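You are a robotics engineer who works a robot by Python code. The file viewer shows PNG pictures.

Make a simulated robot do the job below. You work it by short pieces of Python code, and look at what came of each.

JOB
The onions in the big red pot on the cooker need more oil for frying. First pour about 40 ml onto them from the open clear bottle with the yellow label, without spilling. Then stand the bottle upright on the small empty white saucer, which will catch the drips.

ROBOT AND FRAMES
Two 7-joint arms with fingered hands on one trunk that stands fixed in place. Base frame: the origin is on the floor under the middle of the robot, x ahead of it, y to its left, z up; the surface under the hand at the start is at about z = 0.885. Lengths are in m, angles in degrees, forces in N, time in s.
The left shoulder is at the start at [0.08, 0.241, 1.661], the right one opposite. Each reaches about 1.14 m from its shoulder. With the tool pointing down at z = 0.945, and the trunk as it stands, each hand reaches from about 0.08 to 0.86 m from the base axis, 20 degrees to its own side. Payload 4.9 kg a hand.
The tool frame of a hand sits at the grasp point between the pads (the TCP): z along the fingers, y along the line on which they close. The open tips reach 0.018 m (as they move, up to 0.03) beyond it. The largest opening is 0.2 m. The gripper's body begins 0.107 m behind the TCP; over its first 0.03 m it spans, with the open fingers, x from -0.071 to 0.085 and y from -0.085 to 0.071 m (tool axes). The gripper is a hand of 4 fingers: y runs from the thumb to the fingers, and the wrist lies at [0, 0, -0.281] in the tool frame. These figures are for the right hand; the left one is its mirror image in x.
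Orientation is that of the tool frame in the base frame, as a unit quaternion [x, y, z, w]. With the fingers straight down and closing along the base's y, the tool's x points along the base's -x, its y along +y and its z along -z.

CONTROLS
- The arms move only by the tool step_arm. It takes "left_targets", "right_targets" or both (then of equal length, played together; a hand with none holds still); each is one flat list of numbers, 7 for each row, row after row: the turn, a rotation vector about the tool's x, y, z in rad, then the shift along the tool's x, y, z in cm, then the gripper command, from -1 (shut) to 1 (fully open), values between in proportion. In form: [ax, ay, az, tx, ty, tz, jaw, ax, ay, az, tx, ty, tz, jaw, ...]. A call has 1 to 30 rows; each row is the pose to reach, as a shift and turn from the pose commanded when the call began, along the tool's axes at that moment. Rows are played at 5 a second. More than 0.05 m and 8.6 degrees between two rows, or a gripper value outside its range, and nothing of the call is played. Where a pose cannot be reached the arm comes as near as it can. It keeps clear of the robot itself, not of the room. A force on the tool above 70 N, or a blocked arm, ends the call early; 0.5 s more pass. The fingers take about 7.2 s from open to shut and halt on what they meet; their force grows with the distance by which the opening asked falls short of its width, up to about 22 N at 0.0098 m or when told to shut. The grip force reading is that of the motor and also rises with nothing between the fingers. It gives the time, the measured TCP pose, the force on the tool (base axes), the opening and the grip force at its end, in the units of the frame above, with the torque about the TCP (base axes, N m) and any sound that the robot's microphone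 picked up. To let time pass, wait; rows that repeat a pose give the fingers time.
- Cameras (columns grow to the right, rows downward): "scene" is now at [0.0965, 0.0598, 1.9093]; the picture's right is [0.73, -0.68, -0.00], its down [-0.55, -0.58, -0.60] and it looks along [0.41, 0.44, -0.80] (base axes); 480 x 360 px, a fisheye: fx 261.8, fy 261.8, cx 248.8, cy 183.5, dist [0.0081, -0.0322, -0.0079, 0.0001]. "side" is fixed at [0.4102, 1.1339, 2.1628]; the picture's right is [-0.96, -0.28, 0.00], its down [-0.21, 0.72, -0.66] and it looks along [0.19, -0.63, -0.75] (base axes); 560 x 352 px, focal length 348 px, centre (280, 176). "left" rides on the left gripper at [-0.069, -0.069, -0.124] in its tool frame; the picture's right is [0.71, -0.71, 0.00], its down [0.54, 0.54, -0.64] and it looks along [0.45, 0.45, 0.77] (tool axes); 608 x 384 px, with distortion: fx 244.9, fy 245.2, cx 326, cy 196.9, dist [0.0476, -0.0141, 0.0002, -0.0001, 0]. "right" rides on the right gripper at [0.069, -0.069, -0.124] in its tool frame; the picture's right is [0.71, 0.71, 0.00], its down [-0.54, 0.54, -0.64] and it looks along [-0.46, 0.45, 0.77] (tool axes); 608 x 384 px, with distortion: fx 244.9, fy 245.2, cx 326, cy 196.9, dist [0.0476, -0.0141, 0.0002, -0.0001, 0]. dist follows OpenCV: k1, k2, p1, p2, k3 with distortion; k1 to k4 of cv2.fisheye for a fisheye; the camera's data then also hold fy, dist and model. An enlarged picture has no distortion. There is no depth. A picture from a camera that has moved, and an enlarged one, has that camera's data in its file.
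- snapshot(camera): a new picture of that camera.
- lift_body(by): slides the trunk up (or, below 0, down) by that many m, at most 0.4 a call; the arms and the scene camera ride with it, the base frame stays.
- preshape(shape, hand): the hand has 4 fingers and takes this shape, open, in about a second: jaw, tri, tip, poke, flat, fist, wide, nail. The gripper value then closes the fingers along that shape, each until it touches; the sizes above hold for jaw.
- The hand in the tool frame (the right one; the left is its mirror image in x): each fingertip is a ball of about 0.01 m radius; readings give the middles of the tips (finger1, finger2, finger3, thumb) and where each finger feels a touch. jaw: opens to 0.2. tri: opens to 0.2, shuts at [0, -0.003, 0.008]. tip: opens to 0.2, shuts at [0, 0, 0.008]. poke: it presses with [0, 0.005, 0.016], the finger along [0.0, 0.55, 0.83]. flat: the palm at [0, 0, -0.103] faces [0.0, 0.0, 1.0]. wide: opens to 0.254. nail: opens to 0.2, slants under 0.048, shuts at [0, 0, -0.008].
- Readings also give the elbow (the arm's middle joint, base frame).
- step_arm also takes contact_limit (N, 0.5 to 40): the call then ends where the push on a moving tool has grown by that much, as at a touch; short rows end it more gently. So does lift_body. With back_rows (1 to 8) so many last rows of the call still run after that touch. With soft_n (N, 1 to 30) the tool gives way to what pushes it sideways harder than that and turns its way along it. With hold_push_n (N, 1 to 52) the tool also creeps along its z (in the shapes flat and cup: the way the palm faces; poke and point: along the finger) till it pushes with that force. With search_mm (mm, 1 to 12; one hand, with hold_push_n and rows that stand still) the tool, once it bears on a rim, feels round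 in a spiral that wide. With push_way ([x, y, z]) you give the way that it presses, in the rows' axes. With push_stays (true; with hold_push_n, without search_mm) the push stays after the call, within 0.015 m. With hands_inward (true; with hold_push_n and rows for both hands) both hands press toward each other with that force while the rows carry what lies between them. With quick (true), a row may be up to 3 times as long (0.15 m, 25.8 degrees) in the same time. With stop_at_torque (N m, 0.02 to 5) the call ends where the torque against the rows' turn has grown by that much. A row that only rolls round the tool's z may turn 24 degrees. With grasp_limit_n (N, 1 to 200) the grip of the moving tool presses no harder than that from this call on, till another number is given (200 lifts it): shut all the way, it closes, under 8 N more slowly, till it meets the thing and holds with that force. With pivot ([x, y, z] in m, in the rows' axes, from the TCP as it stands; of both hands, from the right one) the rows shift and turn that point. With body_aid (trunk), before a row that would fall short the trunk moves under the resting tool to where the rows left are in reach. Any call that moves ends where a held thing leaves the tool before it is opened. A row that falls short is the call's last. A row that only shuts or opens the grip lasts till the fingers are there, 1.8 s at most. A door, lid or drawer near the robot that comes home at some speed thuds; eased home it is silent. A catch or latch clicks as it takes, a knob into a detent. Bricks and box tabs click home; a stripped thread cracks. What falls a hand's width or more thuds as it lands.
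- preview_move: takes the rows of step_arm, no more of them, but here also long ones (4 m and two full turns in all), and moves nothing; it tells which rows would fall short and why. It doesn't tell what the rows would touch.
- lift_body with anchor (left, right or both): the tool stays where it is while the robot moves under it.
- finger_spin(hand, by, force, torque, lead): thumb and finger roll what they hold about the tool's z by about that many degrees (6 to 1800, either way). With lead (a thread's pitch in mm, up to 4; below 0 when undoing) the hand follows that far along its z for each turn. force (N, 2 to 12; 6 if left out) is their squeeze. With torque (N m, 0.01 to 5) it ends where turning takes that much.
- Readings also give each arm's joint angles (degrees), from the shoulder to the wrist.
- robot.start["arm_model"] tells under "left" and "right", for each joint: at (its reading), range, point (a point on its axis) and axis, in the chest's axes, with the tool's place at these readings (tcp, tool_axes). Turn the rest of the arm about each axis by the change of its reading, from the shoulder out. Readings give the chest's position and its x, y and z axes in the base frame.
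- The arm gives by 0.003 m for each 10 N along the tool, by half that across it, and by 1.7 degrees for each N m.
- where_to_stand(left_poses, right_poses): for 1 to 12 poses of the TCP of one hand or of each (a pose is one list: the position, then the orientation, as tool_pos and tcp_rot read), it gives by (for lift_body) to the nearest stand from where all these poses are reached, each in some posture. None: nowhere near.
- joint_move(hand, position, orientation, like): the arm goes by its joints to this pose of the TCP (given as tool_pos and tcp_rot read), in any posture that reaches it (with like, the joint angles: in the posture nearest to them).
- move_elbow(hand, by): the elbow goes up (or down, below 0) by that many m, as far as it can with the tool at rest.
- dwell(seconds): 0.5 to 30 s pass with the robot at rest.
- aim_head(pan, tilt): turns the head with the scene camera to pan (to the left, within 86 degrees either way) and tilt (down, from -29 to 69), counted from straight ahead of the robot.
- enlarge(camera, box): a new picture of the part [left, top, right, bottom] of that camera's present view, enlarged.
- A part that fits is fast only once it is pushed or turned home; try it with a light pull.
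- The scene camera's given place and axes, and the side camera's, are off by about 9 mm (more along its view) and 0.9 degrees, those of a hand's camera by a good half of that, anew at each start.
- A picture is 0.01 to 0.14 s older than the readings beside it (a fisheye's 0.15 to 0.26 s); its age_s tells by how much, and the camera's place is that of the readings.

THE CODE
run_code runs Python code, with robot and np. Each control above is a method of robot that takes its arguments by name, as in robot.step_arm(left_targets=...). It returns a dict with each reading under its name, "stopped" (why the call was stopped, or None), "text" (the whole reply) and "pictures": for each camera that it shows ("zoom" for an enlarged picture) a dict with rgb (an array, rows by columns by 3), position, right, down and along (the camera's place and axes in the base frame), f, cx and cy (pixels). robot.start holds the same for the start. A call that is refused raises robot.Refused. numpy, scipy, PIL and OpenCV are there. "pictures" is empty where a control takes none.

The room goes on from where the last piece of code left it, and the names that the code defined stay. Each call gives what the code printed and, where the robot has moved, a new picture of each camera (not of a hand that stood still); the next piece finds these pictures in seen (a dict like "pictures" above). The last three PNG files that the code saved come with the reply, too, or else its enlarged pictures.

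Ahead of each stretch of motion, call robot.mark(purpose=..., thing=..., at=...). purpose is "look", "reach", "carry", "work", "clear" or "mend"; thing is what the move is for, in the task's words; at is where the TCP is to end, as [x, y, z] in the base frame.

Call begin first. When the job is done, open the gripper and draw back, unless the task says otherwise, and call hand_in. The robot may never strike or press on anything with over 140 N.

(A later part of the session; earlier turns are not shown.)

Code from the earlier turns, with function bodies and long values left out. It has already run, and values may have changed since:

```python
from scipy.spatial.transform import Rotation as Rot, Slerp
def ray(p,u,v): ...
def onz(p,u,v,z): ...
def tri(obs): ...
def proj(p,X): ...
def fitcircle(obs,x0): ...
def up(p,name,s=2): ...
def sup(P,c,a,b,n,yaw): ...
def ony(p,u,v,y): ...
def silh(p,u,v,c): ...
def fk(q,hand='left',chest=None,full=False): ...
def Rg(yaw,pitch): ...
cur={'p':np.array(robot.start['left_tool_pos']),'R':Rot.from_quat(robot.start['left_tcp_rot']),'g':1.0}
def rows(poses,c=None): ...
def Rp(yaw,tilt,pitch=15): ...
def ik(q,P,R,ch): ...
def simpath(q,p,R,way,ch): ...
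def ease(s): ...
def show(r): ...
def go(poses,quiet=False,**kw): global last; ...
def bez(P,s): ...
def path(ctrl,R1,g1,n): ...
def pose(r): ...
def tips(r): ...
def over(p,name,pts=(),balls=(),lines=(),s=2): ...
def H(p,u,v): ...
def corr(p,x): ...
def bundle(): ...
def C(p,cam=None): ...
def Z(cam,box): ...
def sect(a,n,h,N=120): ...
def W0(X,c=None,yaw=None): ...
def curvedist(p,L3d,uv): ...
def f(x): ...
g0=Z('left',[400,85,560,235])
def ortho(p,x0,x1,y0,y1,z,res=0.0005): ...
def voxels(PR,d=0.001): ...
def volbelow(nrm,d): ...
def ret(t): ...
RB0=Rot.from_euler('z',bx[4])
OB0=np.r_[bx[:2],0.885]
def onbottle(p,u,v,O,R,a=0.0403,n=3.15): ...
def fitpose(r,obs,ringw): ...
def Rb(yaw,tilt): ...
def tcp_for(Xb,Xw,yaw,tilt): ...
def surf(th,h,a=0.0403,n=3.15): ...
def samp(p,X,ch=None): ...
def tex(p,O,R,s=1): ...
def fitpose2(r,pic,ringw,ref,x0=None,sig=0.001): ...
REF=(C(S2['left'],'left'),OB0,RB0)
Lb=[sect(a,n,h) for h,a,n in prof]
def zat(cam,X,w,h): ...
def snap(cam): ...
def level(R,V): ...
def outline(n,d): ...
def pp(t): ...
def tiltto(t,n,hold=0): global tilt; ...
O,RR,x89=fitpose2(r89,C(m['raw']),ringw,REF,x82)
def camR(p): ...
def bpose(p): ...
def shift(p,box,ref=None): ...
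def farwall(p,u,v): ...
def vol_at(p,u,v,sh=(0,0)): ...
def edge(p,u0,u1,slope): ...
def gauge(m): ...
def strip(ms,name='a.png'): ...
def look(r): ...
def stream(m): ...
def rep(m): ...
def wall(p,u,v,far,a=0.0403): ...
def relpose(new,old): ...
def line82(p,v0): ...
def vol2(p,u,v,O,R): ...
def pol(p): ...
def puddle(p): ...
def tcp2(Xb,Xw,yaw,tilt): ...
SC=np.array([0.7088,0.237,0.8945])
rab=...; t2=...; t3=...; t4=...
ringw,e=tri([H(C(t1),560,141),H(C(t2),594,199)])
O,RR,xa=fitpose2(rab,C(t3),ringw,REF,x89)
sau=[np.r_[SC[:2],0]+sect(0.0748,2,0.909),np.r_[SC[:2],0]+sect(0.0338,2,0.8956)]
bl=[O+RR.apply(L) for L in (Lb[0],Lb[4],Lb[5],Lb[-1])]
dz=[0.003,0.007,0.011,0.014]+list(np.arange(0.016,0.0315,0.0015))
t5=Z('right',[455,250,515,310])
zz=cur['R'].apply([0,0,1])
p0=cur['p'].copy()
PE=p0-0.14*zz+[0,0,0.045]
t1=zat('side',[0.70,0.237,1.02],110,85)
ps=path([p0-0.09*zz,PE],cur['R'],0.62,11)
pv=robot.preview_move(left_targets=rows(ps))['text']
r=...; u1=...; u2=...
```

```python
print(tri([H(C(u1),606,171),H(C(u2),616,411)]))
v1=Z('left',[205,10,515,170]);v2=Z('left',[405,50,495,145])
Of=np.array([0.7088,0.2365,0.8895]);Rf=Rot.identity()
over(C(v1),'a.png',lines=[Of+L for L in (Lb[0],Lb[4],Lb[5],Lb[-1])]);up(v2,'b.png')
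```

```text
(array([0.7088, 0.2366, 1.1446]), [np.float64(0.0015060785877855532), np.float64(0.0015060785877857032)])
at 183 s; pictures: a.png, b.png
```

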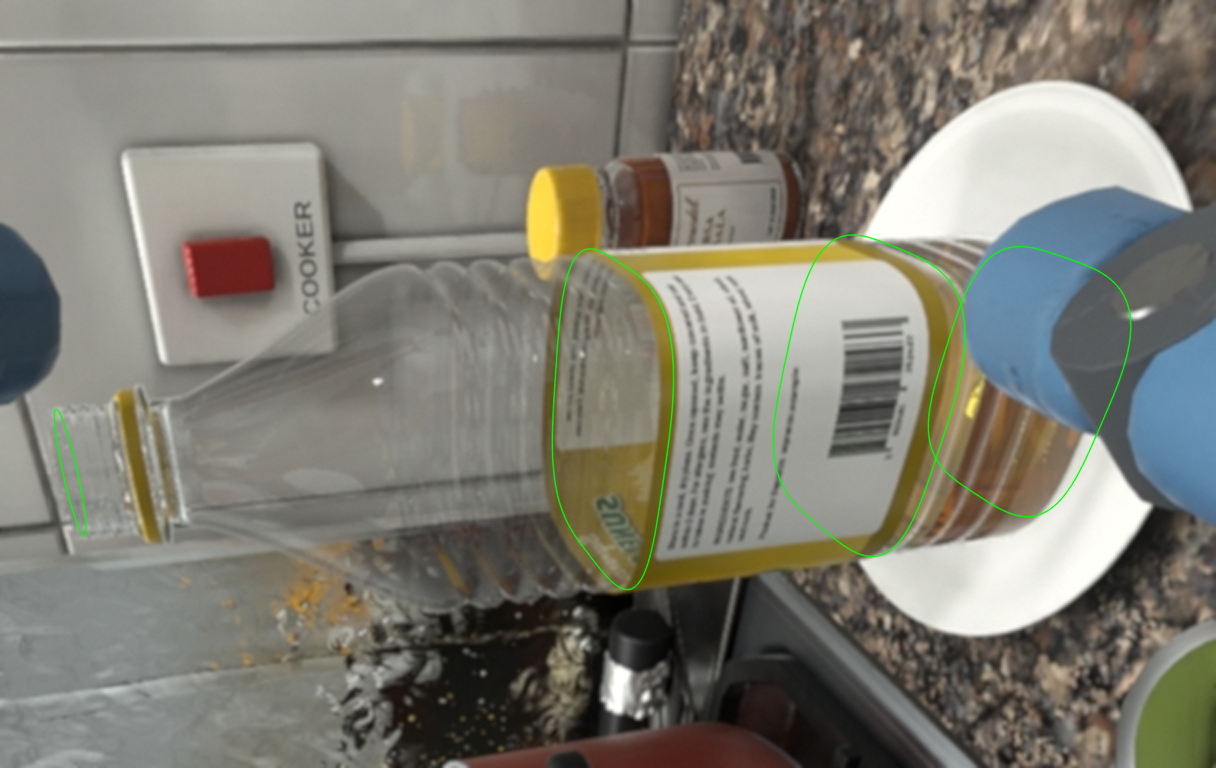

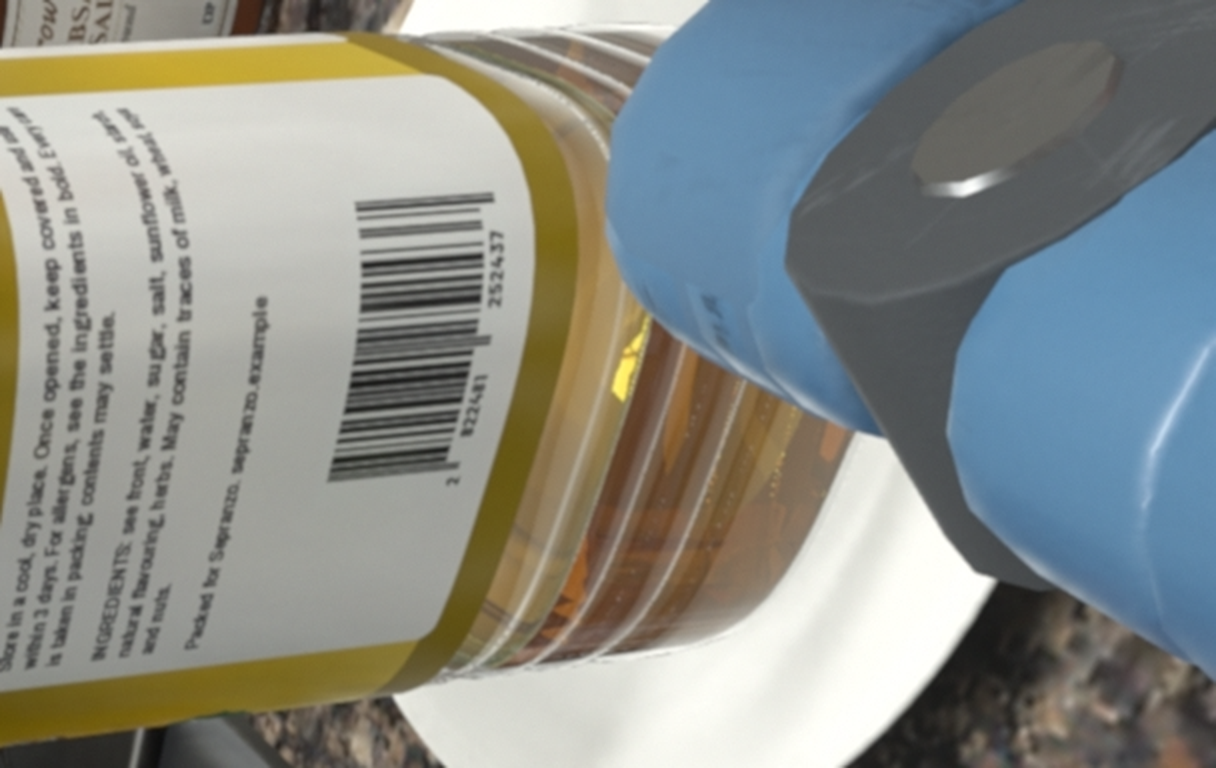

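Request:
hand_in()

```text
Handed in.
```

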